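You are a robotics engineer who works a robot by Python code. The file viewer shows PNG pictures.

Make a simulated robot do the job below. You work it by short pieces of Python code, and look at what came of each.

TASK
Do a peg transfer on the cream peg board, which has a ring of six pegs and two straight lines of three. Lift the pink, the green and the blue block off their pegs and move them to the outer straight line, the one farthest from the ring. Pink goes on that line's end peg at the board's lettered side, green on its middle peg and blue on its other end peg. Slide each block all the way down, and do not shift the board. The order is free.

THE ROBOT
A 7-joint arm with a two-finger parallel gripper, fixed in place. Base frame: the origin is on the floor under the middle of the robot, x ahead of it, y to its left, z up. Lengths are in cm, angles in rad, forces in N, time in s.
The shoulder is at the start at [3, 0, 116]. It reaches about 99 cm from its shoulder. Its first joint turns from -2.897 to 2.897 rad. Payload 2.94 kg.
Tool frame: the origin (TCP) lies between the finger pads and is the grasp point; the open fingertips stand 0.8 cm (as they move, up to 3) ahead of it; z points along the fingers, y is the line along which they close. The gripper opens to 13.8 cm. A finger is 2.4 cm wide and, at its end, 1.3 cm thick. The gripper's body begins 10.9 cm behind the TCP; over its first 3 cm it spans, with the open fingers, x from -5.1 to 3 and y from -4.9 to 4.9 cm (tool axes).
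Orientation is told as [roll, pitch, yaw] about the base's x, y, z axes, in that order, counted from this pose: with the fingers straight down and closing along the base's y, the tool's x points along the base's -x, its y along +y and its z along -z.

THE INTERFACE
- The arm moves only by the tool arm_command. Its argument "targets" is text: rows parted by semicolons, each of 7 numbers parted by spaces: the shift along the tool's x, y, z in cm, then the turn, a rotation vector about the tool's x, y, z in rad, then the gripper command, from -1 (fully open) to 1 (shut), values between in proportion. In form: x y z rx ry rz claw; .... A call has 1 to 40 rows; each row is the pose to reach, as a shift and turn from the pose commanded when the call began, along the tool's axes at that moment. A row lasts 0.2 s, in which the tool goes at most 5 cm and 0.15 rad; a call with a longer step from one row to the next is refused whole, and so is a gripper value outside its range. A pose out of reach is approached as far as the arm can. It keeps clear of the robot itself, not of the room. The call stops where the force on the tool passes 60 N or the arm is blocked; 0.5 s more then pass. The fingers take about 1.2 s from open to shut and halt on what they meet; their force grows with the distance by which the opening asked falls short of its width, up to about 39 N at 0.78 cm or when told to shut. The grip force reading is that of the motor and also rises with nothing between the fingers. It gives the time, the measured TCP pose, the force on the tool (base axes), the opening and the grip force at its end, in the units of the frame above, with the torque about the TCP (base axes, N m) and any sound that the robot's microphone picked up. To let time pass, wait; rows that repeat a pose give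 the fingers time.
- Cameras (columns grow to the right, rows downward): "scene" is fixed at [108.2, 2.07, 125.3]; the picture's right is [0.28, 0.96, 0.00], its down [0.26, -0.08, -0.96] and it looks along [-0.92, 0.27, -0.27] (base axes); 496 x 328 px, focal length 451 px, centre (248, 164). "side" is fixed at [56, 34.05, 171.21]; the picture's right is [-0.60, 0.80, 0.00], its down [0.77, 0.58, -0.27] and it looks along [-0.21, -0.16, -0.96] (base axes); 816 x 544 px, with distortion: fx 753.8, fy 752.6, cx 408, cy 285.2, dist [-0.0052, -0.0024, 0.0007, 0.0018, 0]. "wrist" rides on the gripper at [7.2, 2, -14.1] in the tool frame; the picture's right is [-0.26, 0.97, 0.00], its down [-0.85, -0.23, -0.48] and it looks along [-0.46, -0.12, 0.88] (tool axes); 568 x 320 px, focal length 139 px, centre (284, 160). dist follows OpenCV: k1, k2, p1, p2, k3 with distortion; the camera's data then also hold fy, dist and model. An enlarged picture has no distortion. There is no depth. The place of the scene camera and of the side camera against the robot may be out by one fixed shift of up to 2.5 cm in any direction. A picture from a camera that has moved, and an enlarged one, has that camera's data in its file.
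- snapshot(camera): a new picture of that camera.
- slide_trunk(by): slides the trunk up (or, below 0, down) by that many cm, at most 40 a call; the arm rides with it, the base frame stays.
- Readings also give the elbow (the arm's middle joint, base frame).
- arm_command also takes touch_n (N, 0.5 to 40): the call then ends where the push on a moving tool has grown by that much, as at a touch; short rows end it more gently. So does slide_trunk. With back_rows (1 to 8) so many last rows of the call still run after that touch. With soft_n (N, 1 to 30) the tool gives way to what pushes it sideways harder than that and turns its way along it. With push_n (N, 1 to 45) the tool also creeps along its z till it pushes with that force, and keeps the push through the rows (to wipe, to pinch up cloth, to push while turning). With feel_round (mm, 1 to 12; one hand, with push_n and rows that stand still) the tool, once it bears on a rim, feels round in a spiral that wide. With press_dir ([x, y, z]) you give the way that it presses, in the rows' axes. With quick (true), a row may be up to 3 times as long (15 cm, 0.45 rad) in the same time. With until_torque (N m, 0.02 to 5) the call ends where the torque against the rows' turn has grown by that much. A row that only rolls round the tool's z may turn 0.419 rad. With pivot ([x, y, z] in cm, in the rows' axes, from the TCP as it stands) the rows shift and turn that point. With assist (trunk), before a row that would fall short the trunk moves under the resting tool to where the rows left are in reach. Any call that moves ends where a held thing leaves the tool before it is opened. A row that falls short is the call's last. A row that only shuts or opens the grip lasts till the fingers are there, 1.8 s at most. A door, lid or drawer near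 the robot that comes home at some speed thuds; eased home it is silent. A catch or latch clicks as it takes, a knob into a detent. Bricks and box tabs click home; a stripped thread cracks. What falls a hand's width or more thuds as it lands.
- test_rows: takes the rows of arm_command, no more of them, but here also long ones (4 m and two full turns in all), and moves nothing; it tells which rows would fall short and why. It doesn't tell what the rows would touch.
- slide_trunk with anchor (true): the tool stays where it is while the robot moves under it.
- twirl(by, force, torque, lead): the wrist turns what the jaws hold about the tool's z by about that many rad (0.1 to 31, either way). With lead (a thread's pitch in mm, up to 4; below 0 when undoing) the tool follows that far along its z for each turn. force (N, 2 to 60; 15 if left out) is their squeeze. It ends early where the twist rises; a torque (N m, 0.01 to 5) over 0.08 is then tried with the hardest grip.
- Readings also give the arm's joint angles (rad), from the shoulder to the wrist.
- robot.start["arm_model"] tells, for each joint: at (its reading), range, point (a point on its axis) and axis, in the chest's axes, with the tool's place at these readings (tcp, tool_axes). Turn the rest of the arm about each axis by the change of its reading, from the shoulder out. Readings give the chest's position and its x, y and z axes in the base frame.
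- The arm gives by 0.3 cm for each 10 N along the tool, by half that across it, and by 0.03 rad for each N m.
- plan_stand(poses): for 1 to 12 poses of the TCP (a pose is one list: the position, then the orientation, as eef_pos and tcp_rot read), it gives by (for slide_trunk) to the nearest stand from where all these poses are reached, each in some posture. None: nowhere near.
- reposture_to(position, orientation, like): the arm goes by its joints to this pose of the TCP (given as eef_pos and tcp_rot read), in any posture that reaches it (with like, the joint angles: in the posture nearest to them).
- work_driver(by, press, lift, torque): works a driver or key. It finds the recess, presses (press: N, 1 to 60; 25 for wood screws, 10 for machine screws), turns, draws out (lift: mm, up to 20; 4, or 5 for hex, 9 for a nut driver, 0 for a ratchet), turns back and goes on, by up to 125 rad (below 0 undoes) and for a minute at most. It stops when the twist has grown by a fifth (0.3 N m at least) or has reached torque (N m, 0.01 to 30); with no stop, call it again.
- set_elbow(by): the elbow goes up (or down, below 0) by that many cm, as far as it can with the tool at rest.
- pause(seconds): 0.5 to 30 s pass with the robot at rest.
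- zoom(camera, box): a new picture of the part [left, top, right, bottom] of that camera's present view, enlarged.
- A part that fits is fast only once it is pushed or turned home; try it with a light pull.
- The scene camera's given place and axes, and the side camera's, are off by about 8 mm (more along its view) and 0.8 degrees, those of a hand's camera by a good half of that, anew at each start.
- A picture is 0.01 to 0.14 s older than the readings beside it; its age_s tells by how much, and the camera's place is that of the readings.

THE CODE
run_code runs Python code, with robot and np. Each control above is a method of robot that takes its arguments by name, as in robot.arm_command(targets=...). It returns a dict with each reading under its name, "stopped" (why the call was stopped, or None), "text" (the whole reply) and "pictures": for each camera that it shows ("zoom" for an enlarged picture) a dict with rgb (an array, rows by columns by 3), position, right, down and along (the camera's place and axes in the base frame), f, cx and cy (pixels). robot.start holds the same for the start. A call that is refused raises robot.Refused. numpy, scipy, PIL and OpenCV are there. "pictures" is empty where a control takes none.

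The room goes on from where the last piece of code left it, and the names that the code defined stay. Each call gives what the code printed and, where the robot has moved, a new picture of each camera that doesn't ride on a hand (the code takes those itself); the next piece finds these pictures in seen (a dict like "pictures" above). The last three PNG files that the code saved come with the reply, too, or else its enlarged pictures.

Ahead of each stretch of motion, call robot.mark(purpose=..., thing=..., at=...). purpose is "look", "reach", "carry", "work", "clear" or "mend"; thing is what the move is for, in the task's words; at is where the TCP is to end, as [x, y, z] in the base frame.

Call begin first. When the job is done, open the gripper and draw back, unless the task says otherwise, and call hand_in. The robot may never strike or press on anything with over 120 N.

Request:
begin()

```text
The code runs in /workdir/runs/start0.
time_s: 0.0
eef_pos: [51.07, 3.2, 114.66]
tcp_rot: [0.001, -0.002, -0.002]
force: [0.4, -0.7, -0.2]
moment: [-0.03, 0.0, 0.02]
width: 13.8
grasp_force: 0.1
joint angles: [-0.218, 0.3, -0.188, 1.588, 0.058, 1.26, 0.017]
elbow: [16.63, 2.44, 149.37]
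trunk travel left (down, up): [-38.0, 7.4]
chest position: [0.02, -0.07, 115.91]
chest axes: [[1.0, 0.0004, 0.0], [-0.0004, 1.0, 0.0], [0.0, 0.0, 1.0]]
at 0 s; pictures: scene, side
```

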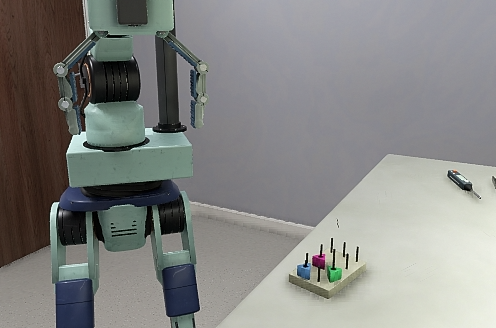

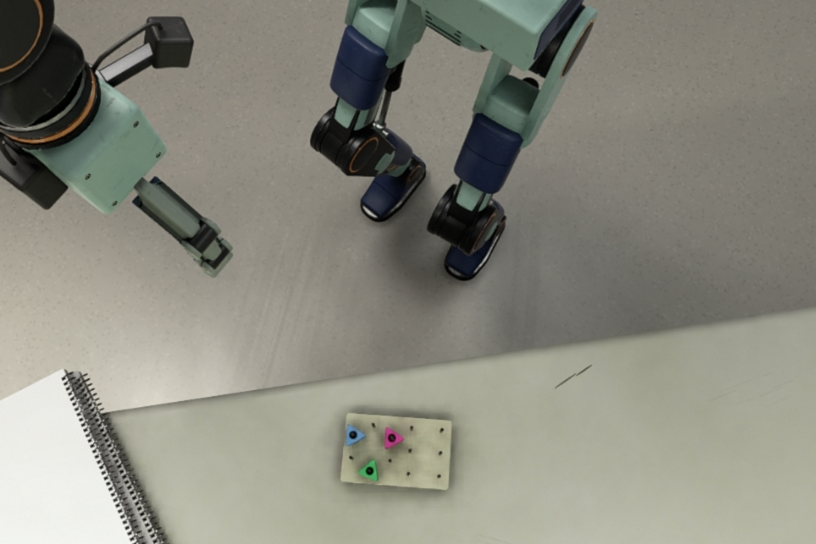

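```python
print(robot.start.keys())
print(robot.start['arm_model'])
for k,v in robot.start['pictures'].items():
    print(k,{a:b for a,b in v.items() if a!='rgb'})
a=robot.zoom(camera='side',box=[325,395,475,505])
b=robot.zoom(camera='scene',box=[275,225,380,305])
for r in (a,b):
    print(r['text']); 
    for k,v in r['pictures'].items(): print(k,v['rgb'].shape,{a:b for a,b in v.items() if a!='rgb'})
w=robot.snapshot(camera='wrist')
print({a:b for a,b in w['pictures']['wrist'].items() if a!='rgb'})
from PIL import Image
Image.fromarray(a['pictures']['zoom']['rgb']).save('a.png')
Image.fromarray(b['pictures']['zoom']['rgb']).save('b.png')
Image.fromarray(w['pictures']['wrist']['rgb']).save('w.png')
```

```text
dict_keys(['stopped', 'text', 'time_s', 'eef_pos', 'tcp_rot', 'force', 'moment', 'width', 'grasp_force', 'joint angles', 'elbow', 'trunk travel left (down, up)', 'chest position', 'chest axes', 'pictures', 'arm_model'])
{'at': [-0.21729, 0.29967, -0.18937, 1.58825, 0.05847, 1.25926, 0.01798], 'range': [[-2.86234, 2.86234], [-1.46608, 2.05949], [-2.56563, 2.56563], [0.03491, 2.56563], [-2.86234, 2.86234], [-2.00713, 2.00713], [-3.00197, 3.00197]], 'point': [[3.0, 0.0, -14.0], [3.0, 0.0, 0.0], [6.11, 0.69, 10.32], [16.65, 2.36, 33.4], [28.35, 2.77, 33.22], [51.0, 3.19, 25.93], [51.0, 3.19, 18.93]], 'axis': [[0.0, 0.0, -1.0], [-0.2157, 0.9765, 0.0], [0.2882, 0.0636, 0.9555], [-0.0362, 0.9978, -0.0555], [0.9517, 0.0175, -0.3065], [-0.0184, 0.9998, 0.0], [0.0, 0.0, -1.0]], 'slides': [False, False, False, False, False, False, False], 'tcp': [51.0, 3.19, -1.27], 'tool_axes': [[-1.0, -0.0004, 0.0], [-0.0004, 1.0, 0.0], [0.0, 0.0, -1.0]]}
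scene {'position': array([108.2 ,   2.07, 125.3 ]), 'right': array([0.282 , 0.9594, 0.    ]), 'down': array([ 0.2559, -0.0752, -0.9638]), 'along': array([-0.9247,  0.2718, -0.2667]), 'f': 450.6, 'cx': 248.0, 'cy': 164.0, 'age_s': 0.042}
wrist {'position': array([ 43.79,   5.25, 128.8 ]), 'right': array([2.615e-01, 9.652e-01, 2.000e-04]), 'down': array([ 0.8487, -0.23  ,  0.4761]), 'along': array([ 0.4596, -0.1243, -0.8794]), 'f': 138.7, 'cx': 284.0, 'cy': 160.0, 'age_s': 0.037}
side {'position': array([ 56.  ,  34.05, 171.21]), 'right': array([-0.5984,  0.8012,  0.    ]), 'down': array([ 0.7722,  0.5767, -0.2669]), 'along': array([-0.2138, -0.1597, -0.9637]), 'f': 753.8, 'cx': 408.0, 'cy': 285.2, 'fy': 752.6, 'dist': array([-0.0052, -0.0024,  0.0007,  0.0018,  0.    ]), 'model': 'radial', 'age_s': 0.024}
4.91 times; it has an f, cx and cy of its own
zoom (542, 816, 3) {'position': array([ 56.  ,  34.05, 171.21]), 'right': array([-0.5984,  0.8012,  0.    ]), 'down': array([ 0.7722,  0.5767, -0.2669]), 'along': array([-0.2138, -0.1597, -0.9637]), 'f': 3702.7, 'cx': 447.8, 'cy': -539.9, 'age_s': 0.024}
4.10 times; it has an f, cx and cy of its own
zoom (328, 496, 3) {'position': array([108.2 ,   2.07, 125.3 ]), 'right': array([0.282 , 0.9594, 0.    ]), 'down': array([ 0.2559, -0.0752, -0.9638]), 'along': array([-0.9247,  0.2718, -0.2667]), 'f': 1847.4, 'cx': -78.0, 'cy': -250.1, 'age_s': 0.042}
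{'position': array([ 43.79,   5.25, 128.8 ]), 'right': array([2.615e-01, 9.652e-01, 2.000e-04]), 'down': array([ 0.8487, -0.23  ,  0.4761]), 'along': array([ 0.4596, -0.1243, -0.8794]), 'f': 138.7, 'cx': 284.0, 'cy': 160.0, 'age_s': 0.037}
at 0 s; pictures: a.png, b.png, w.png
```

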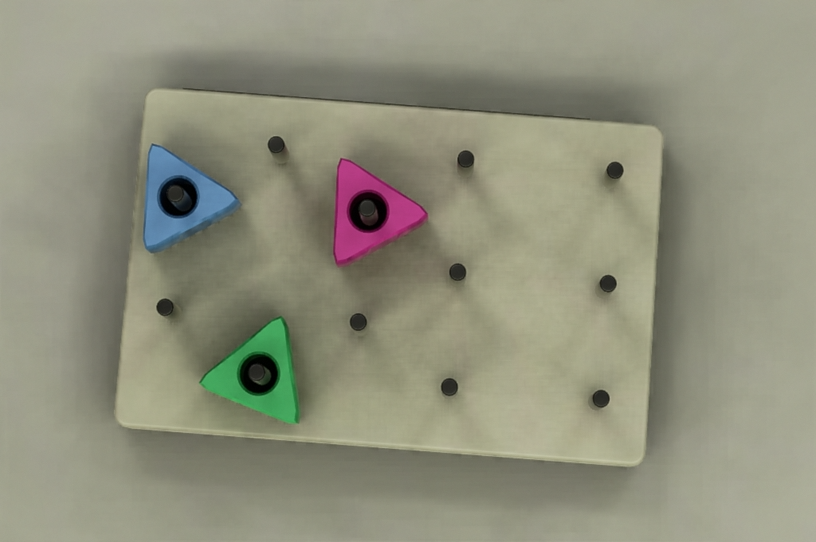

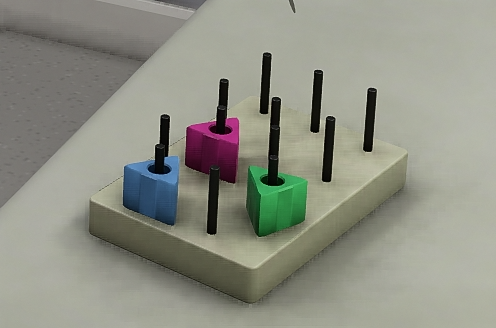

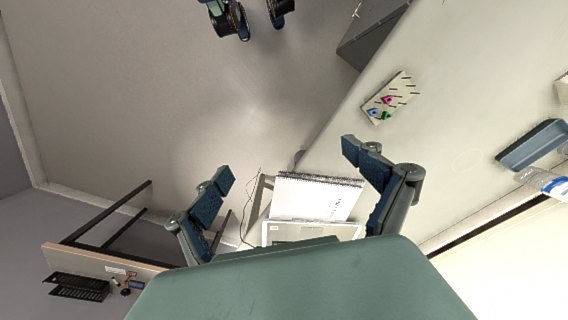

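```python
za=a['pictures']['zoom']; zb=b['pictures']['zoom']
c=robot.zoom(camera='wrist',box=[345,62,440,132]); zc=c['pictures']['zoom']
print(c['text'],{a:b for a,b in zc.items() if a!='rgb'}, zc['rgb'].shape)
def sv(p,n,s=1):
    im=Image.fromarray(p['rgb'] if isinstance(p,dict) else p)
    if s!=1: im=im.resize((int(im.width*s),int(im.height*s)),Image.LANCZOS)
    im.save(n)
sv(zc,'c.png',2)
d=robot.zoom(camera='scene',box=[284,233,372,300]); zd=d['pictures']['zoom']; print({a:b for a,b in zd.items() if a!='rgb'})
sv(zd,'d.png',2.5)
e=robot.zoom(camera='side',box=[330,406,464,496]); ze=e['pictures']['zoom']; print({a:b for a,b in ze.items() if a!='rgb'})
sv(ze,'e.png',1.5)
```

```text
4.57 times; it has an f, cx and cy of its own {'position': array([ 43.79,   5.25, 128.8 ]), 'right': array([2.615e-01, 9.652e-01, 2.000e-04]), 'down': array([ 0.8487, -0.23  ,  0.4761]), 'along': array([ 0.4596, -0.1243, -0.8794]), 'f': 634.1, 'cx': -212.0, 'cy': 448.0, 'age_s': 0.037} (320, 568, 3)
{'position': array([108.2 ,   2.07, 125.3 ]), 'right': array([0.282 , 0.9594, 0.    ]), 'down': array([ 0.2559, -0.0752, -0.9638]), 'along': array([-0.9247,  0.2718, -0.2667]), 'f': 2205.9, 'cx': -143.6, 'cy': -337.8, 'age_s': 0.042}
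{'position': array([ 56.  ,  34.05, 171.21]), 'right': array([-0.5984,  0.8012,  0.    ]), 'down': array([ 0.7722,  0.5767, -0.2669]), 'along': array([-0.2138, -0.1597, -0.9637]), 'f': 4522.3, 'cx': 474.5, 'cy': -725.5, 'age_s': 0.024}
at 0 s; pictures: c.png, d.png, e.png
```

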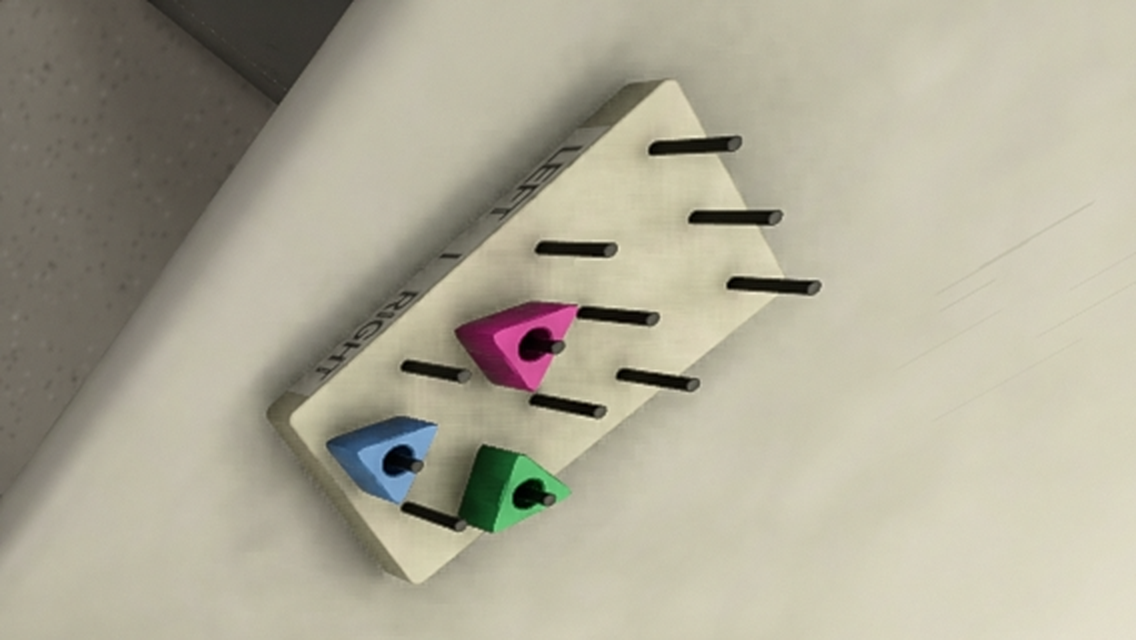

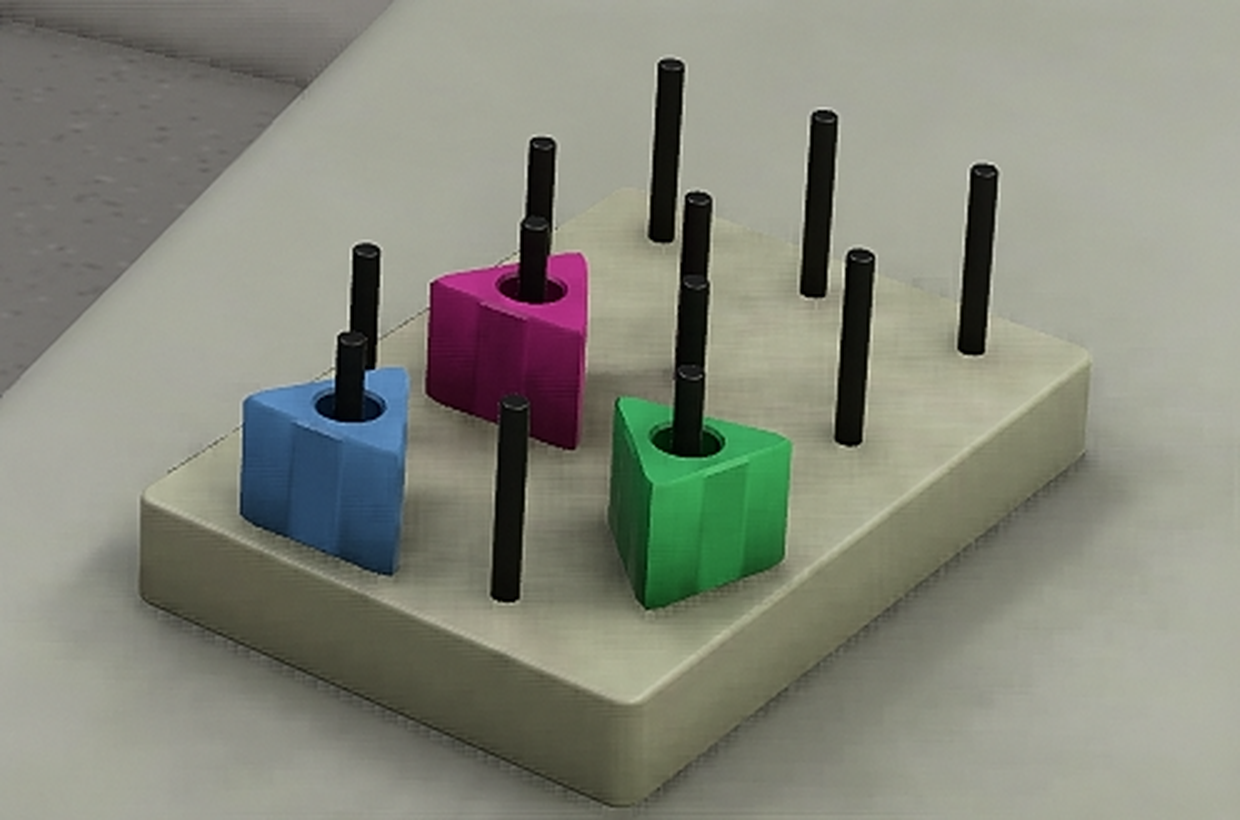

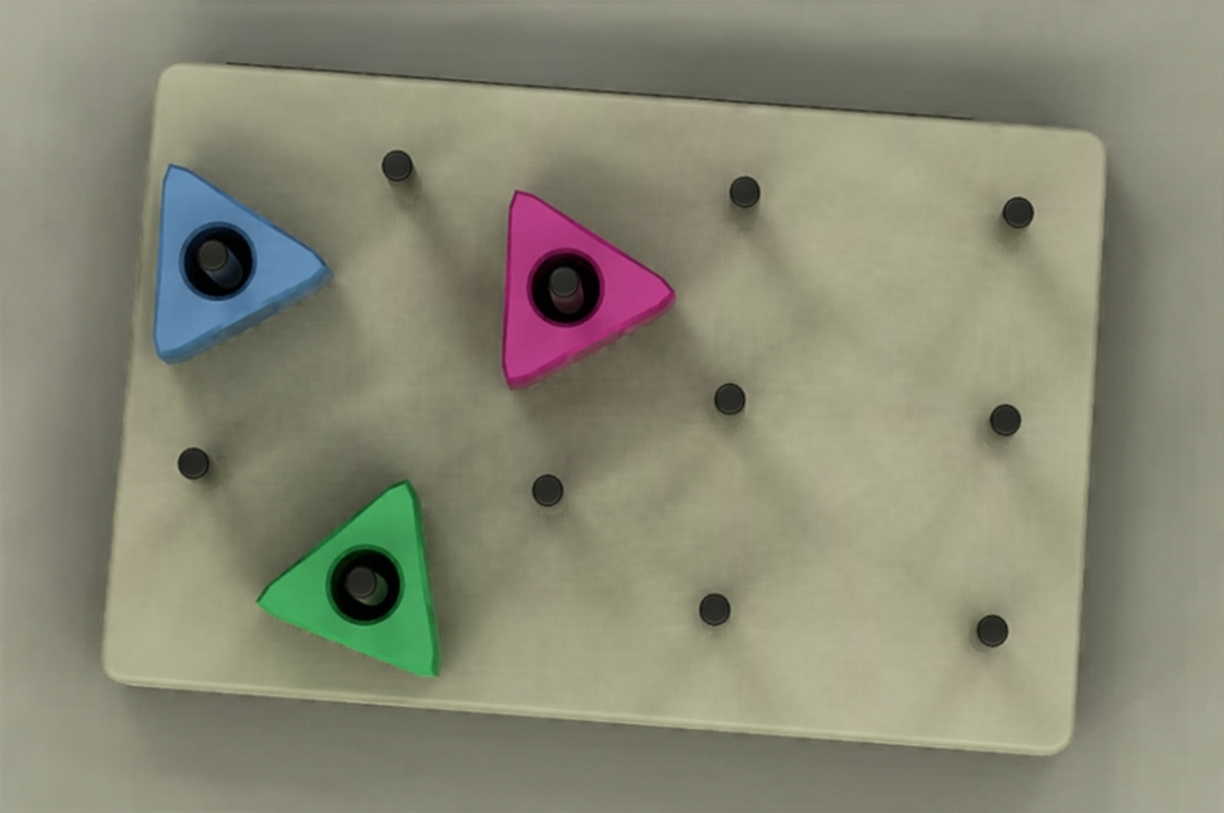

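```python
names='R1 R2 R3 R4 R5 R6 A1 A2 A3 B1 B2 B3'.split()
pe=np.array([(214,255),(397,165),(564,281),(547,490),(361,582),(193,463),(744,191),(729,398),(714,609),(1018,212),(1005,419),(992,630)])/1.5
pd=np.array([(352,339),(367,249),(535,222),(695,282),(690,371),(514,402),(542,143),(698,198),(860,256),(671,64),(824,116),(985,170)])/2.5
pc=np.array([(416,465),(464,376),(558,347),(600,411),(548,499),(461,526),(611,249),(653,319),(693,384),(735,143),(776,217),(815,288)])/2
def ray(c,u):
    d=c['along']+c['right']*(u[0]-c['cx'])/c['f']+c['down']*(u[1]-c['cy'])/c['f']
    return np.array(c['position'],float),d/np.linalg.norm(d)
def proj(c,p):
    q=np.array(p)-c['position']; z=q@c['along']
    return np.stack([c['cx']+c['f']*(q@c['right'])/z,c['cy']+c['f']*(q@c['down'])/z],-1)
def tri(rs):
    A=np.zeros((3,3));b=np.zeros(3)
    for o,d in rs:
        M=np.eye(3)-np.outer(d,d);A+=M;b+=M@o
    p=np.linalg.solve(A,b)
    return p,[np.linalg.norm(np.cross(p-o,d)) for o,d in rs]
def onz(c,u,z):
    o,d=ray(c,u);return o+d*(z-o[2])/d[2]
np.set_printoptions(precision=3,suppress=True,linewidth=160)
for i,n in enumerate(names):
    p,e1=tri([ray(ze,pe[i]),ray(zd,pd[i])]); q,e2=tri([ray(ze,pe[i]),ray(zc,pc[i])]); s,e3=tri([ray(zd,pd[i]),ray(zc,pc[i])])
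    print(n,p,np.round(e1[0],2),q,np.round(e2[0],2),s,np.round(e3[0],2))
# peg foot
for n,u in (('R6',(506,597)),('A3',(849,441)),('B1',(661,238)),('B2',(813,293)),('B3',(971,350))):
    i=names.index(n);p,_=tri([ray(ze,pe[i]),ray(zd,pd[i])])
    print(n,tri([(p,np.array([0,0,1.])),ray(zd,np.array(u)/2.5)])[0]-p)
```

```text
R1 [54.764 26.302 94.969] 0.08 [55.142 25.805 93.113] 0.5 [55.228 25.487 94.843] 0.78
R2 [52.782 27.341 95.016] 0.1 [53.112 26.882 93.159] 0.5 [53.279 26.535 94.883] 0.77
R3 [52.685 29.587 95.009] 0.1 [53.014 29.192 93.149] 0.5 [53.199 28.773 94.857] 0.77
R4 [54.585 30.781 94.963] 0.09 [54.963 30.416 93.153] 0.5 [55.093 29.961 94.816] 0.76
R5 [56.573 29.731 94.96 ] 0.07 [57.009 29.327 93.124] 0.51 [57.063 28.884 94.824] 0.77
R6 [56.669 27.481 94.956] 0.07 [57.107 27.018 93.227] 0.52 [57.164 26.658 94.862] 0.74
A1 [50.715 30.602 95.013] 0.11 [50.979 30.252 93.135] 0.48 [51.224 29.811 94.838] 0.77
A2 [52.609 31.802 94.984] 0.1 [52.941 31.468 93.165] 0.5 [53.148 30.987 94.827] 0.76
A3 [54.505 33.003 94.946] 0.09 [54.886 32.699 93.149] 0.5 [55.036 32.172 94.793] 0.75
B1 [49.092 33.177 95.031] 0.12 [49.319 32.9   93.114] 0.48 [49.636 32.374 94.832] 0.78
B2 [50.982 34.372 94.996] 0.11 [51.273 34.116 93.149] 0.5 [51.542 33.556 94.814] 0.76
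B3 [52.881 35.579 94.966] 0.1 [53.232 35.337 93.177] 0.51 [53.46  34.743 94.801] 0.75
R6 [ 0.018  0.036 -2.482]
A3 [ 0.024  0.042 -2.462]
B1 [ 0.026  0.048 -2.472]
B2 [ 0.027  0.047 -2.467]
B3 [ 0.023  0.038 -2.464]
at 0 s; pictures: none, as the robot has not moved
```

```python
def Z(cam,box):
    return robot.zoom(camera=cam,box=[int(round(x)) for x in box])['pictures']['zoom']
f1=Z('scene',[40,50,220,145]); sv(f1,'a.png',2.5)
f2=Z('side',[140,190,275,285]); sv(f2,'b.png',1.3)
f3=Z('wrist',[160,115,440,272]); sv(f3,'c.png',2.2)
for f in (f1,f2,f3): print(f['f'],f['cx'],f['cy'],proj(f,robot.start['eef_pos']))
```

```text
1241.6 573.2 347.2 [239.879 248.496]
4281.4 1549.7 543.2 [ 8.762 82.698]
281.4 251.5 92.0 [250.135  90.561]
at 0 s; pictures: a.png, b.png, c.png
```

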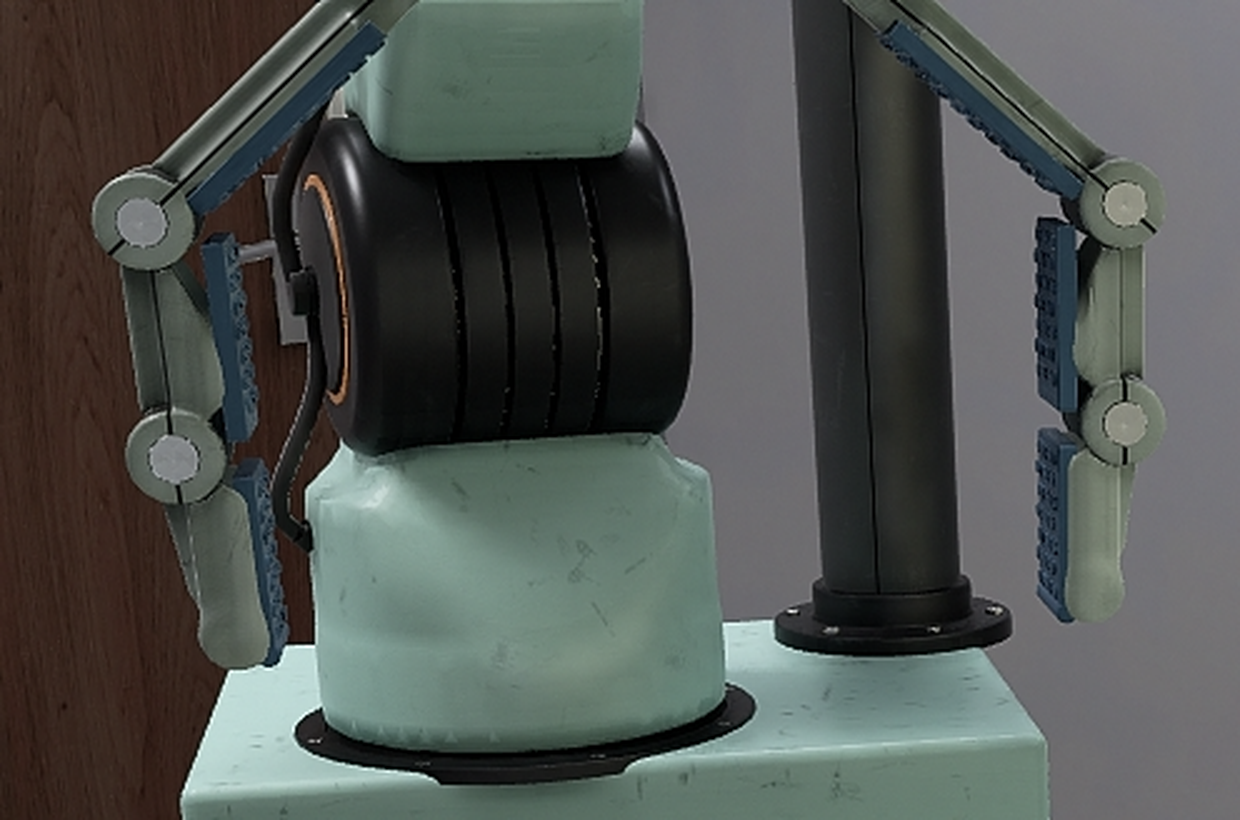

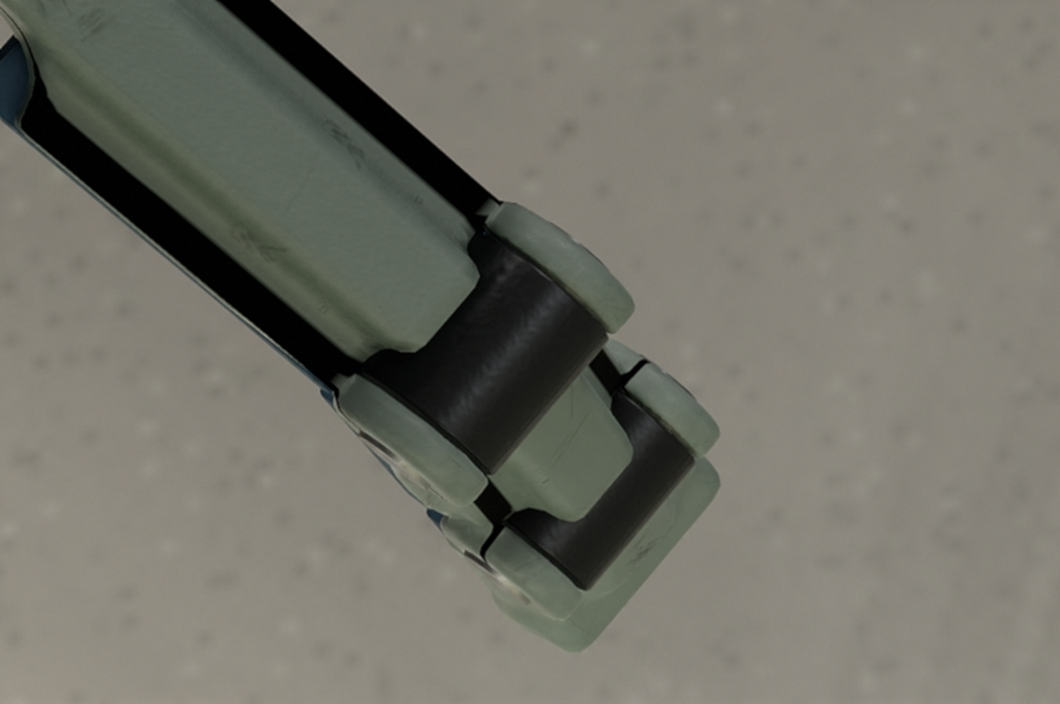

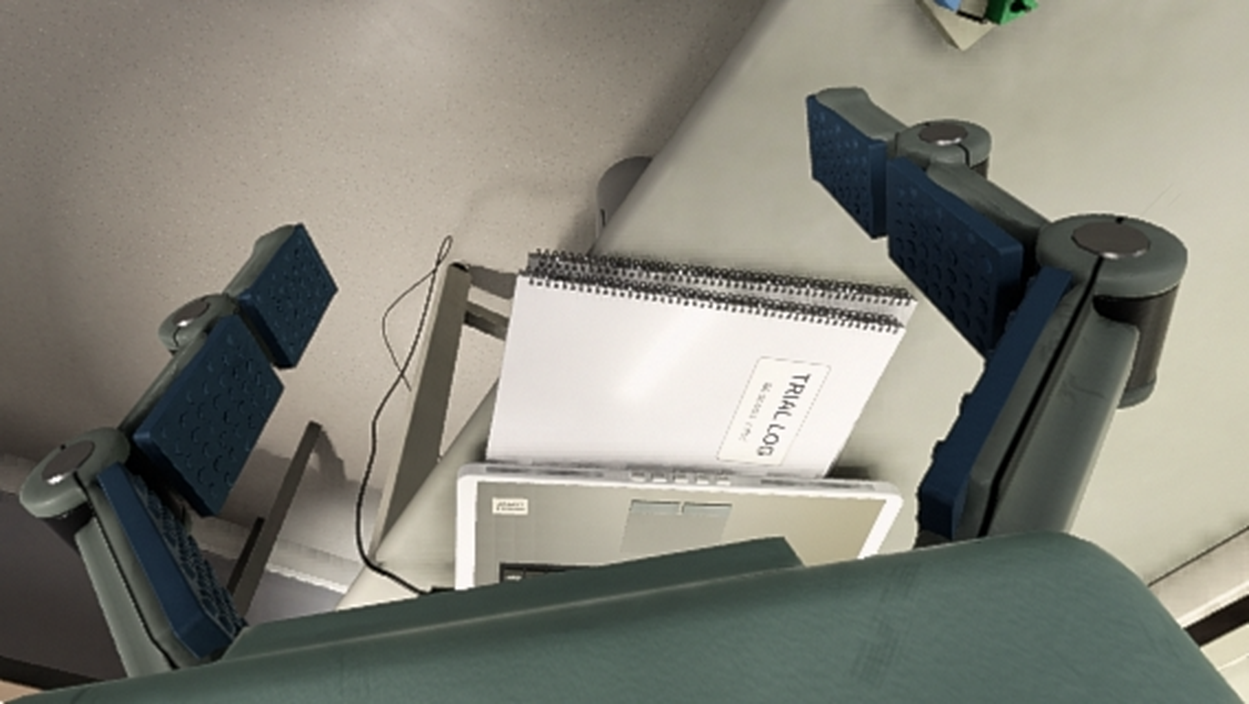

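```python
import cv2
from scipy.optimize import least_squares
from scipy.spatial.transform import Rotation as Ro
P0=np.array([tri([ray(ze,pe[i]),ray(zd,pd[i])])[0] for i in range(12)])
# block top vertices (side e / scene d)
V={'blue':([(172,166),(328,268),(161,353)],[(245,401),(407,369),(405,446)],(218,261),(349,405)),
   'pink':([(522,192),(674,292),(509,377)],[(432,281),(584,254),(584,326)],(566,287),(531,289)),
   'green':([(404,483),(261,596),(433,674)],[(620,398),(651,482),(790,440)],(366,585),(687,440))}
for k,(ve,vd,ce,cd) in V.items():
    cc=tri([ray(ze,np.array(ce)/1.5),ray(zd,np.array(cd)/2.5)])[0]
    print(k,cc)
    for x,y in zip(ve,vd):
        p,e=tri([ray(ze,np.array(x)/1.5),ray(zd,np.array(y)/2.5)])
        q=p-cc; print('  ',q,np.linalg.norm(q[:2]),np.degrees(np.arctan2(q[1],q[0])))
im=ze['rgb']
sv(im[95:275,85:470],'a.png',3.5)
g1=Z('wrist',[330,125,425,178]); sv(g1,'b.png',2)
g2=Z('wrist',[170,155,265,208]); sv(g2,'c.png',2)
for f in (g1,g2): print(f['f'],f['cx'],f['cy'])
```

```text
blue [54.776 26.291 94.127]
   [-0.526 -1.073 -0.058] 1.1951288259884751 -116.11384126631583
   [-0.674  1.031 -0.032] 1.2318869352819786 123.14663792853102
   [1.19  0.144 0.076] 1.1983956202471933 6.8859340947940675
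pink [52.681 29.586 94.112]
   [-0.549 -1.042 -0.014] 1.1777686306935442 -117.80049299399408
   [-0.67   1.012  0.003] 1.21379882730942 123.48731142954277
   [1.178 0.109 0.078] 1.1833875751659682 5.301949210408348
green [56.572 29.743 94.078]
   [-1.117 -0.318  0.013] 1.1608690574952827 -164.11167557524197
   [ 0.789 -0.852  0.015] 1.1611936036613921 -47.2292390453842
   [ 0.31   1.162 -0.018] 1.2030068709625263 75.06075342336041
829.3 -275.0 210.8
829.3 681.6 31.5
at 0 s; pictures: a.png, b.png, c.png
```

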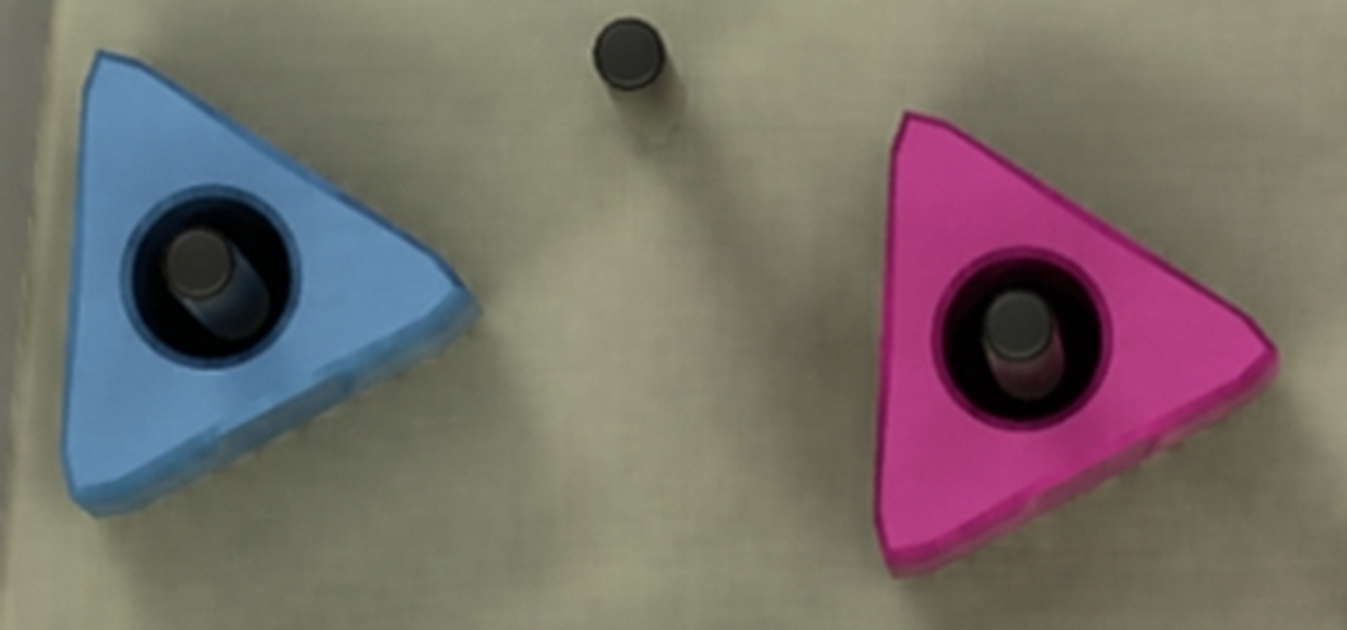

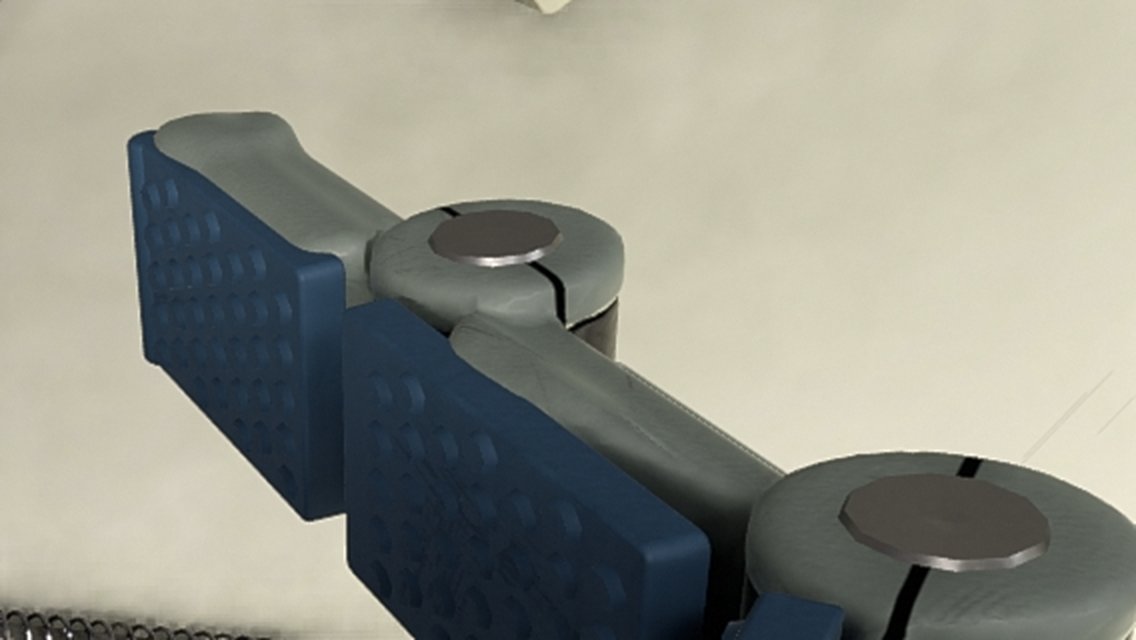

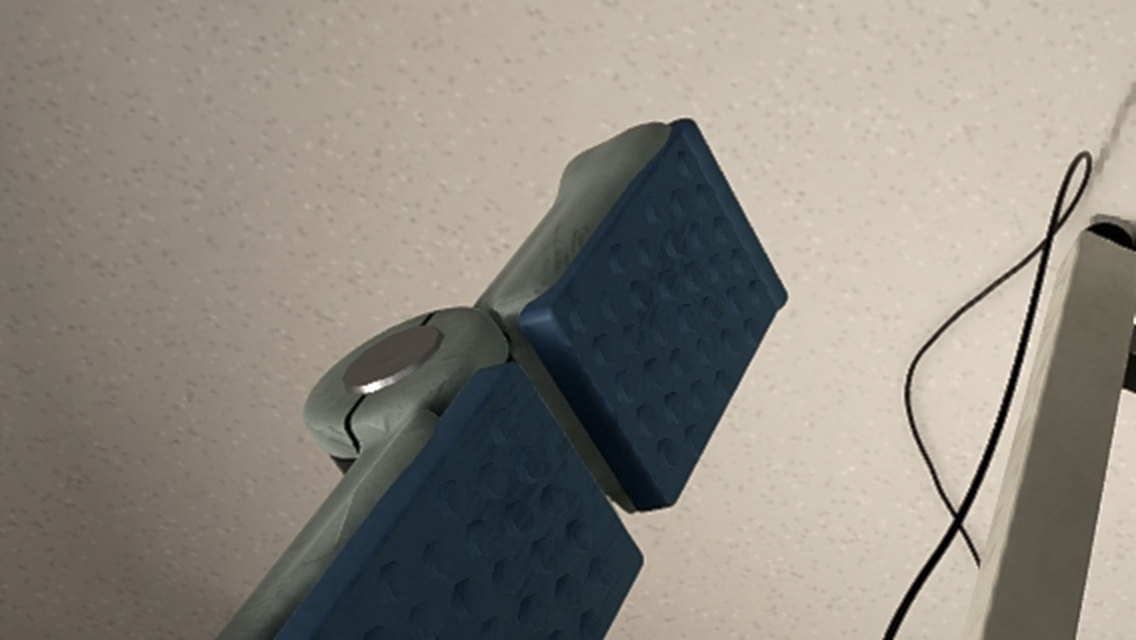

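```python
def uv(a): a=np.radians(a); return np.array([np.cos(a),np.sin(a)])
def blockpoly(c,a):
    pts=[]
    for k in range(3):
        n=uv(a+120*k); 
        n0=uv(a+120*k-60); t0=uv(a+120*k+30)
        n1=uv(a+120*k+60); t1=uv(a+120*k-30)
        pts+= [c+0.665*n0+0.86*t0,c+1.2*n,c+0.665*n1+0.86*t1]
    return np.array(pts)
def dens(p,n=12):
    return np.concatenate([p[i]+np.outer(np.linspace(0,1,n),p[(i+1)%len(p)]-p[i]) for i in range(len(p))])
def fclear(c,a,off,w,pegs,blocks):
    n=uv(a);t=uv(a+90); g=c+0.27*n+off*t
    def d(p):
        al=np.abs((p-g)@n)-(w/2+0.65); la=(p-g)@t
        dx=np.abs(al)-0.65; dy=np.abs(la)-1.2
        return np.hypot(np.maximum(dx,0),np.maximum(dy,0))+np.minimum(np.maximum(dx,dy),0)
    r=(d(pegs)-0.165).min()
    rb=min([d(dens(b)).min() for b in blocks]+[9])
    return r,rb
PP={n:P0[i,:2] for i,n in enumerate(names)}
src={'blue':'R1','pink':'R3','green':'R5'};dst={'blue':'B3','pink':'B1','green':'B2'}
ang={'blue':124.3,'pink':123.6,'green':74.6}
def others(n): return np.array([p for k,p in PP.items() if k!=n])
for k,rest in (('blue',['pink','green']),('green',['pink']),('green',[]),('pink',['green']),('pink',[])):
    print(k,rest)
    bl=[blockpoly(PP[src[j]],ang[j]) for j in rest]
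    for m in range(3):
        for da in (-10,-5,0,5,10):
            a=ang[k]+120*m+da
            cl=[min(fclear(PP[src[k]],a,o,2.4,others(src[k]),bl)) for o in (-.7,-.6,-.5,-.3,0,.3,.5,.6,.7)]
            if max(cl)>0.15: print('  ',round(a%360),da,np.round(cl,2))
for k in dst:
    print(k)
    for a in range(2,362,15):
        cl=[fclear(PP[dst[k]],a,o,2.4,others(dst[k]),[])[0] for o in (-.6,-.3,0,.3,.6)]
        print('  ',a,np.round(cl,2))
```

```text
blue ['pink', 'green']
   114 -10 [-0.02  0.08  0.18  0.31  0.01 -0.29 -0.46 -0.46 -0.46]
   119 -5 [ 0.19  0.29  0.36  0.16 -0.14 -0.44 -0.57 -0.57 -0.57]
   124 0 [ 0.39  0.29  0.19 -0.01 -0.31 -0.61 -0.67 -0.67 -0.67]
   129 5 [ 0.21  0.11  0.01 -0.19 -0.49 -0.75 -0.75 -0.75 -0.75]
   234 -10 [ 0.19  0.09 -0.01 -0.21 -0.33 -0.33 -0.33 -0.33 -0.33]
   239 -5 [ 0.37  0.27  0.17 -0.03 -0.33 -0.41 -0.41 -0.41 -0.41]
   244 0 [ 0.45  0.44  0.34  0.14 -0.16 -0.46 -0.51 -0.51 -0.51]
   249 5 [ 0.38  0.46  0.5   0.3  -0.   -0.3  -0.5  -0.6  -0.62]
   254 10 [ 0.33  0.41  0.48  0.45  0.15 -0.15 -0.35 -0.45 -0.55]
   354 -10 [ 0.17  0.07 -0.03 -0.23 -0.32 -0.32 -0.47 -0.47 -0.47]
   359 -5 [ 0.35  0.25  0.15 -0.05 -0.35 -0.46 -0.58 -0.58 -0.58]
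   4 0 [ 0.37  0.27  0.17 -0.03 -0.33 -0.63 -0.68 -0.68 -0.68]
   9 5 [ 0.19  0.09 -0.01 -0.21 -0.51 -0.76 -0.76 -0.76 -0.76]
green ['pink']
   65 -10 [-0.4  -0.4  -0.4  -0.4  -0.31 -0.01  0.19  0.29  0.39]
   70 -5 [-0.32 -0.32 -0.32 -0.32 -0.32 -0.19  0.01  0.11  0.21]
   200 5 [-0.22 -0.22 -0.21 -0.21 -0.21 -0.12  0.03  0.13  0.22]
   205 10 [-0.3  -0.3  -0.3  -0.3  -0.19  0.05  0.24  0.34  0.39]
   305 -10 [-0.6  -0.6  -0.6  -0.47 -0.32 -0.02  0.18  0.28  0.38]
   310 -5 [-0.49 -0.49 -0.49 -0.32 -0.32 -0.2  -0.    0.1   0.2 ]
green []
   65 -10 [-0.4  -0.4  -0.4  -0.4  -0.31 -0.01  0.19  0.29  0.39]
   70 -5 [-0.32 -0.32 -0.32 -0.32 -0.32 -0.19  0.01  0.11  0.21]
   185 -10 [-0.59 -0.59 -0.59 -0.46 -0.16  0.14  0.34  0.44  0.54]
   190 -5 [-0.48 -0.48 -0.48 -0.3   0.    0.3   0.5   0.6   0.7 ]
   195 0 [-0.35 -0.35 -0.35 -0.15  0.15  0.45  0.65  0.75  0.8 ]
   200 5 [-0.22 -0.22 -0.21 -0.01  0.29  0.59  0.76  0.66  0.56]
   205 10 [-0.07 -0.07 -0.04  0.13  0.43  0.69  0.56  0.48  0.39]
   305 -10 [-0.6  -0.6  -0.6  -0.47 -0.32 -0.02  0.18  0.28  0.38]
   310 -5 [-0.49 -0.49 -0.49 -0.32 -0.32 -0.2  -0.    0.1   0.2 ]
pink ['green']
pink []
   359 -5 [ 0.3   0.2   0.1  -0.1  -0.4  -0.43 -0.57 -0.57 -0.57]
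   4 0 [ 0.41  0.31  0.21  0.01 -0.29 -0.59 -0.67 -0.67 -0.67]
   9 5 [ 0.23  0.13  0.03 -0.17 -0.47 -0.75 -0.75 -0.75 -0.75]
blue
   2 [-0.45 -0.45 -0.23  0.07  0.37]
   17 [-0.23 -0.23 -0.23 -0.23 -0.17]
   32 [-0.14 -0.14 -0.14 -0.14 -0.14]
   47 [-0.2  -0.22 -0.22 -0.22 -0.22]
   62 [ 0.35  0.05 -0.25 -0.44 -0.44]
   77 [ 0.2   0.5   0.21 -0.09 -0.39]
   92 [ 0.24  0.24  0.36  0.28 -0.02]
   107 [0.54 0.54 0.54 0.54 0.33]
   122 [0.65 0.65 0.65 0.65 0.65]
   137 [0.57 0.55 0.55 0.55 0.55]
   152 [0.84 0.57 0.35 0.25 0.23]
   167 [ 0.84  0.54  0.24 -0.06 -0.27]
   182 [ 0.37  0.07 -0.23 -0.53 -0.64]
   197 [-0.17 -0.47 -0.77 -0.77 -0.77]
   212 [-0.68 -0.68 -0.68 -0.68 -0.68]
   227 [-0.76 -0.76 -0.76 -0.5  -0.2 ]
   242 [-0.65 -0.55 -0.25  0.05  0.35]
   257 [-0.3  -0.09  0.21  0.5   0.2 ]
   272 [ 0.19  0.39  0.17 -0.13 -0.3 ]
   287 [0.1 0.  0.  0.  0. ]
   302 [0.11 0.11 0.11 0.11 0.11]
   317 [0.01 0.01 0.01 0.01 0.08]
   332 [-0.29 -0.15  0.15  0.45  0.75]
   347 [-0.36 -0.06  0.24  0.54  0.84]
pink
   2 [ 0.36  0.06 -0.24 -0.54 -0.63]
   17 [-0.17 -0.47 -0.77 -0.78 -0.78]
   32 [-0.7 -0.7 -0.7 -0.7 -0.7]
   47 [-0.77 -0.77 -0.77 -0.5  -0.2 ]
   62 [-0.64 -0.56 -0.26  0.04  0.34]
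   77 [-0.28 -0.09  0.21  0.51  0.81]
   92 [0.2  0.24 0.35 0.58 0.85]
   107 [0.54 0.54 0.54 0.54 0.57]
   122 [0.65 0.65 0.65 0.65 0.65]
   137 [0.35 0.55 0.55 0.55 0.55]
   152 [-0.02  0.28  0.35  0.25  0.25]
   167 [-0.38 -0.08  0.22  0.48  0.18]
   182 [-0.46 -0.46 -0.24  0.06  0.36]
   197 [-0.24 -0.24 -0.24 -0.24 -0.17]
   212 [-0.16 -0.16 -0.16 -0.16 -0.16]
   227 [-0.2  -0.23 -0.23 -0.23 -0.23]
   242 [ 0.34  0.04 -0.26 -0.45 -0.45]
   257 [ 0.81  0.51  0.21 -0.09 -0.39]
   272 [ 0.77  0.47  0.17 -0.13 -0.3 ]
   287 [0.09 0.   0.   0.   0.  ]
   302 [0.11 0.11 0.11 0.11 0.11]
   317 [0.01 0.01 0.01 0.01 0.08]
   332 [-0.29 -0.15  0.15  0.41  0.22]
   347 [ 0.18  0.48  0.22 -0.08 -0.27]
green
   2 [-0.46 -0.46 -0.24 -0.53 -0.64]
   17 [-0.24 -0.47 -0.77 -0.77 -0.77]
   32 [-0.68 -0.68 -0.68 -0.68 -0.68]
   47 [-0.76 -0.76 -0.76 -0.5  -0.23]
   62 [-0.65 -0.55 -0.26 -0.45 -0.45]
   77 [-0.3  -0.09  0.21 -0.09 -0.39]
   92 [ 0.19  0.23  0.35  0.27 -0.03]
   107 [0.54 0.54 0.54 0.54 0.33]
   122 [0.65 0.65 0.65 0.65 0.65]
   137 [0.36 0.55 0.55 0.55 0.55]
   152 [-0.01  0.29  0.35  0.25  0.22]
   167 [-0.36 -0.06  0.22 -0.08 -0.27]
   182 [-0.45 -0.45 -0.24 -0.54 -0.63]
   197 [-0.23 -0.47 -0.77 -0.78 -0.78]
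   212 [-0.7 -0.7 -0.7 -0.7 -0.7]
   227 [-0.77 -0.77 -0.77 -0.5  -0.22]
   242 [-0.64 -0.56 -0.26 -0.44 -0.44]
   257 [-0.28 -0.09  0.21 -0.09 -0.39]
   272 [ 0.2   0.38  0.17 -0.13 -0.31]
   287 [ 0.1 -0.  -0.  -0.  -0. ]
   302 [0.11 0.11 0.11 0.11 0.11]
   317 [0.01 0.01 0.01 0.01 0.08]
   332 [-0.29 -0.16  0.14  0.42  0.23]
   347 [-0.38 -0.08  0.22 -0.06 -0.27]
at 0 s; pictures: none, as the robot has not moved
```

```python
from scipy.spatial.distance import cdist
offs={'blue':-.55,'green':.6,'pink':-.6}
res=[]
for ag in range(107,150,5):
    G=blockpoly(PP['B2'],ag)
    rb=[];rp=[]
    for ab in range(122,180,5):
        B=blockpoly(PP['B3'],ab)
        rb.append((round(min(fclear(PP['B3'],ab,offs['blue'],2.4,others('B3'),[])[0],*fclear(PP['B2'],ag,offs['green'],2.4,others('B2'),[B]),cdist(dens(B),dens(G)).min()),2),ab))
    for ap in range(0,360,3):
        K=blockpoly(PP['B1'],ap)
        rp.append((round(min(*fclear(PP['B1'],ap,offs['pink'],2.4,others('B1'),[G]),cdist(dens(K),dens(G)).min()),2),ap))
    print(ag,[(float(x),y) for x,y in sorted(rb)[::-1][:3]],[(float(x),y) for x,y in sorted(rp)[::-1][:8]])

# bundle infrastructure
R0=np.diag([-1.,1,-1])
def Rt(rpy): return Ro.from_euler('xyz',rpy).as_matrix()@R0
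def pose(r): return np.array(r['eef_pos'],float),Rt(r['tcp_rot'])
st=robot.start
p_,R_=pose(st); wc=st['pictures']['wrist']
Wp=R_.T@(wc['position']-p_); WR=R_.T@np.stack([wc['right'],wc['down'],wc['along']],1)
print(Wp,WR)
def tl(c,u,y):
    o,d=ray(c,u); o=R_.T@(o-p_); d=R_.T@d
    return o+d*(y-o[1])/d[1]
for u in [(127,139),(144,360),(299,262),(304,521)]: print(tl(g1,np.array(u)/2,6.9))
for u in [(694,119),(789,299),(551,308),(672,507)]: print(tl(g2,np.array(u)/2,-6.9))
```

```text
107 [(0.33, 177), (0.33, 172), (0.33, 167)] [(0.25, 111), (0.22, 114), (0.19, 117), (0.18, 282), (0.17, 285), (0.16, 120), (0.13, 279), (0.13, 108)]
112 [(0.5, 172), (0.5, 167), (0.5, 162)] [(0.24, 282), (0.23, 114), (0.2, 279), (0.18, 111), (0.17, 285), (0.17, 276), (0.17, 117), (0.13, 273)]
117 [(0.63, 172), (0.63, 167), (0.63, 162)] [(0.3, 282), (0.26, 279), (0.23, 276), (0.22, 114), (0.19, 273), (0.18, 117), (0.17, 285), (0.16, 270)]
122 [(0.65, 167), (0.64, 172), (0.63, 162)] [(0.31, 279), (0.3, 282), (0.28, 276), (0.24, 273), (0.22, 117), (0.21, 270), (0.19, 267), (0.18, 120)]
127 [(0.59, 172), (0.59, 167), (0.58, 162)] [(0.35, 279), (0.31, 276), (0.3, 282), (0.28, 273), (0.26, 270), (0.24, 120), (0.23, 267), (0.22, 264)]
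132 [(0.54, 172), (0.53, 167), (0.51, 162)] [(0.36, 279), (0.34, 276), (0.32, 273), (0.3, 282), (0.29, 270), (0.28, 267), (0.26, 264), (0.19, 120)]
137 [(0.48, 167), (0.47, 172), (0.47, 162)] [(0.38, 279), (0.36, 276), (0.34, 273), (0.33, 270), (0.31, 267), (0.3, 282), (0.2, 264), (0.17, 285)]
142 [(0.43, 167), (0.43, 162), (0.42, 172)] [(0.39, 279), (0.37, 276), (0.36, 273), (0.34, 270), (0.3, 282), (0.24, 267), (0.17, 285), (0.15, 117)]
147 [(0.37, 172), (0.37, 167), (0.37, 162)] [(0.39, 279), (0.38, 276), (0.37, 273), (0.3, 282), (0.28, 270), (0.19, 267), (0.17, 285), (0.14, 114)]
[  7.256   2.05  -14.152] [[-0.26  -0.85  -0.458]
 [ 0.966 -0.228 -0.124]
 [ 0.001 -0.475  0.88 ]]
[0.67  6.9   0.954]
[-1.748  6.9    0.963]
[ 0.956  6.9   -2.688]
[-1.42   6.9   -2.646]
[ 0.7   -6.9    0.666]
[-1.661 -6.9    0.652]
[ 0.779 -6.9   -2.669]
[-1.538 -6.9   -2.692]
at 0 s; pictures: none, as the robot has not moved
```

```python
CAM0={k:(np.array(st['pictures'][k]['position']),np.stack([st['pictures'][k][a] for a in('right','down','along')],1)) for k in('scene','side')}
def orth(M): u,s,v=np.linalg.svd(M); return u@v
CAM0={k:(p,orth(M)) for k,(p,M) in CAM0.items()}; CAM0['wrist']=(Wp,orth(WR))
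POSES=[pose(st)]; OBS=[]
def nrm(c,u,s=1): return np.array([(u[0]/s-c['cx'])/c['f'],(u[1]/s-c['cy'])/c['f']])
def add(cam,ip,c,u,s,feat,sig=0.7): OBS.append((cam,ip,nrm(c,u,s),sig/c['f'],feat))
PAR={}  # name: (value, sigma)
for k in('scene','side'): PAR[k]=(np.zeros(6),np.array([.6,.6,1.2,.01,.01,.01]))
PAR['wrist']=(np.zeros(6),np.array([.35,.35,.6,.006,.006,.006])); PAR['shift']=(np.zeros(3),np.ones(3)*1.3)
PAR['pz']=(np.array([94.5]),np.array([5.])); PAR['ph']=(np.array([2.5]),np.array([.2]))
for i,n in enumerate(names):
    PAR[n]=(P0[i,:2],np.ones(2)*20)
    add('side',0,ze,pe[i],1,('top',n));add('scene',0,zd,pd[i],1,('top',n));add('wrist',0,zc,pc[i],1,('top',n))
for n,u in (('R6',(506,597)),('A3',(849,441)),('B1',(661,238)),('B2',(813,293)),('B3',(971,350))): add('scene',0,zd,u,2.5,('foot',n),1)
PAR['tip0']=(np.array([1.2,6.9,.8]),np.array([.1,.06,.1])); PAR['heel0']=(np.array([1.2,6.9,-2.67]),np.array([.1,.1,1]))
PAR['h10']=(np.array([1.4,8.7,-7]),np.ones(3)*3); PAR['h20']=(np.array([1.4,8.5,-3]),np.ones(3)*3)
for u,f,sx in zip([(127,139),(144,360),(299,262),(304,521)],['tip0','tip0','heel0','heel0'],[1,-1,1,-1]): add('wrist',0,g1,u,2,('tool',f,sx,1),2.5)
for u,f,sx in zip([(694,119),(789,299),(551,308),(672,507)],['tip0','tip0','heel0','heel0'],[1,-1,1,-1]): add('wrist',0,g2,u,2,('tool',f,sx,-1),2.5)
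add('wrist',0,g1,(495,234),2,('tool','h20',1,1),1.5);add('wrist',0,g1,(945,516),2,('tool','h10',1,1),1.5)
add('wrist',0,g2,(392,356),2,('tool','h20',1,-1),1.5);add('wrist',0,f3,(66,460),2.2,('tool','h10',1,-1),1.5)
for u,f,sy in (((141,222),'h10',-1),((174,457),'h20',-1),((1125,203),'h10',1),((1125,424),'h20',1)): add('scene',0,f1,u,2.5,('tool',f,-1,sy),.8)
def tpose(X,ip):
    p,R=POSES[ip]; d=X['pose%d'%ip]; return p+d[:3],Ro.from_rotvec(d[3:]).as_matrix()@R
def campose(X,cam,tp=None):
    p,R=CAM0[cam]; d=X[cam]; p=p+R@d[:3]; R=R@Ro.from_rotvec(d[3:]).as_matrix()
    if cam=='wrist': return tp[0]+tp[1]@p,tp[1]@R
    return p+X['shift'],R
def fpos(X,f,tp):
    if f[0]=='top': return np.r_[X[f[1]],X['pz']]
    if f[0]=='foot': return np.r_[X[f[1]],X['pz']-X['ph']]
    if f[0]=='tool': return tp[0]+tp[1]@(X[f[1]]*[f[2],f[3],1])
    if f[0]=='pt': return X[f[1]]
def solve(verbose=True):
    global X,SD
    for i in range(len(POSES)): PAR.setdefault('pose%d'%i,(np.zeros(6),np.array([.04]*3+[.0015]*3)))
    ks=list(PAR); x0=np.concatenate([PAR[k][0] for k in ks]); sg=np.concatenate([PAR[k][1] for k in ks]); ix=np.cumsum([0]+[len(PAR[k][0]) for k in ks])
    un=lambda x:{k:x[ix[i]:ix[i+1]] for i,k in enumerate(ks)}
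    def rs(x):
        X=un(x); T=[tpose(X,i) for i in range(len(POSES))]; C={}; r=[]
        for cam,ip,m,s,f in OBS:
            key=(cam,ip if cam=='wrist' else 0)
            if key not in C: C[key]=campose(X,cam,T[ip])
            p,R=C[key]; q=R.T@(fpos(X,f,T[ip])-p); r.append((q[:2]/q[2]-m)/s)
        return np.r_[np.concatenate(r),(x-x0)/sg]
    so=least_squares(rs,x0,x_scale=sg,method='lm'); X=un(so.x); SD=un(np.sqrt(np.diag(np.linalg.inv(so.jac.T@so.jac))))
    r=so.fun[:2*len(OBS)].reshape(-1,2)
    if verbose:
        print('rms',np.sqrt((r**2).mean()))
        for o,e in zip(OBS,r):
            if np.abs(e).max()>2.5: print('  big',o[0],o[1],o[4],e)
        for k in ks: print(k,X[k],SD[k])
solve()
```

```text
rms 0.3193264863950626
scene [-0.227  0.036 -0.569 -0.01  -0.001 -0.002] [0.485 0.508 0.754 0.003 0.004 0.002]
side [ 0.051  0.031 -0.01  -0.001  0.003  0.009] [0.531 0.514 0.687 0.008 0.008 0.004]
wrist [-0.199 -0.407 -0.096  0.001  0.006  0.007] [0.046 0.093 0.146 0.005 0.002 0.001]
shift [ 0.333 -0.943 -0.014] [0.68  0.516 0.541]
pz [93.992] [0.308]
ph [2.518] [0.03]
R1 [55.009 25.334] [0.153 0.21 ]
R2 [53.004 26.396] [0.147 0.219]
R3 [52.924 28.671] [0.147 0.239]
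R4 [54.865 29.873] [0.153 0.25 ]
R5 [56.874 28.8  ] [0.161 0.24 ]
R6 [56.955 26.527] [0.161 0.22 ]
A1 [50.932 29.711] [0.143 0.249]
A2 [52.869 30.915] [0.147 0.26 ]
A3 [54.806 32.124] [0.154 0.27 ]
B1 [49.307 32.325] [0.142 0.274]
B2 [51.24  33.527] [0.145 0.284]
B3 [53.178 34.735] [0.15  0.295]
tip0 [1.185 6.854 0.783] [0.028 0.048 0.097]
heel0 [ 1.192  6.998 -2.369] [0.025 0.055 0.116]
h10 [ 1.302  8.316 -6.759] [0.082 0.091 0.146]
h20 [ 1.305  8.211 -2.795] [0.072 0.09  0.161]
pose0 [-0.     0.001  0.    -0.001 -0.     0.   ] [0.04  0.04  0.04  0.001 0.001 0.001]
at 0 s; pictures: none, as the robot has not moved
```

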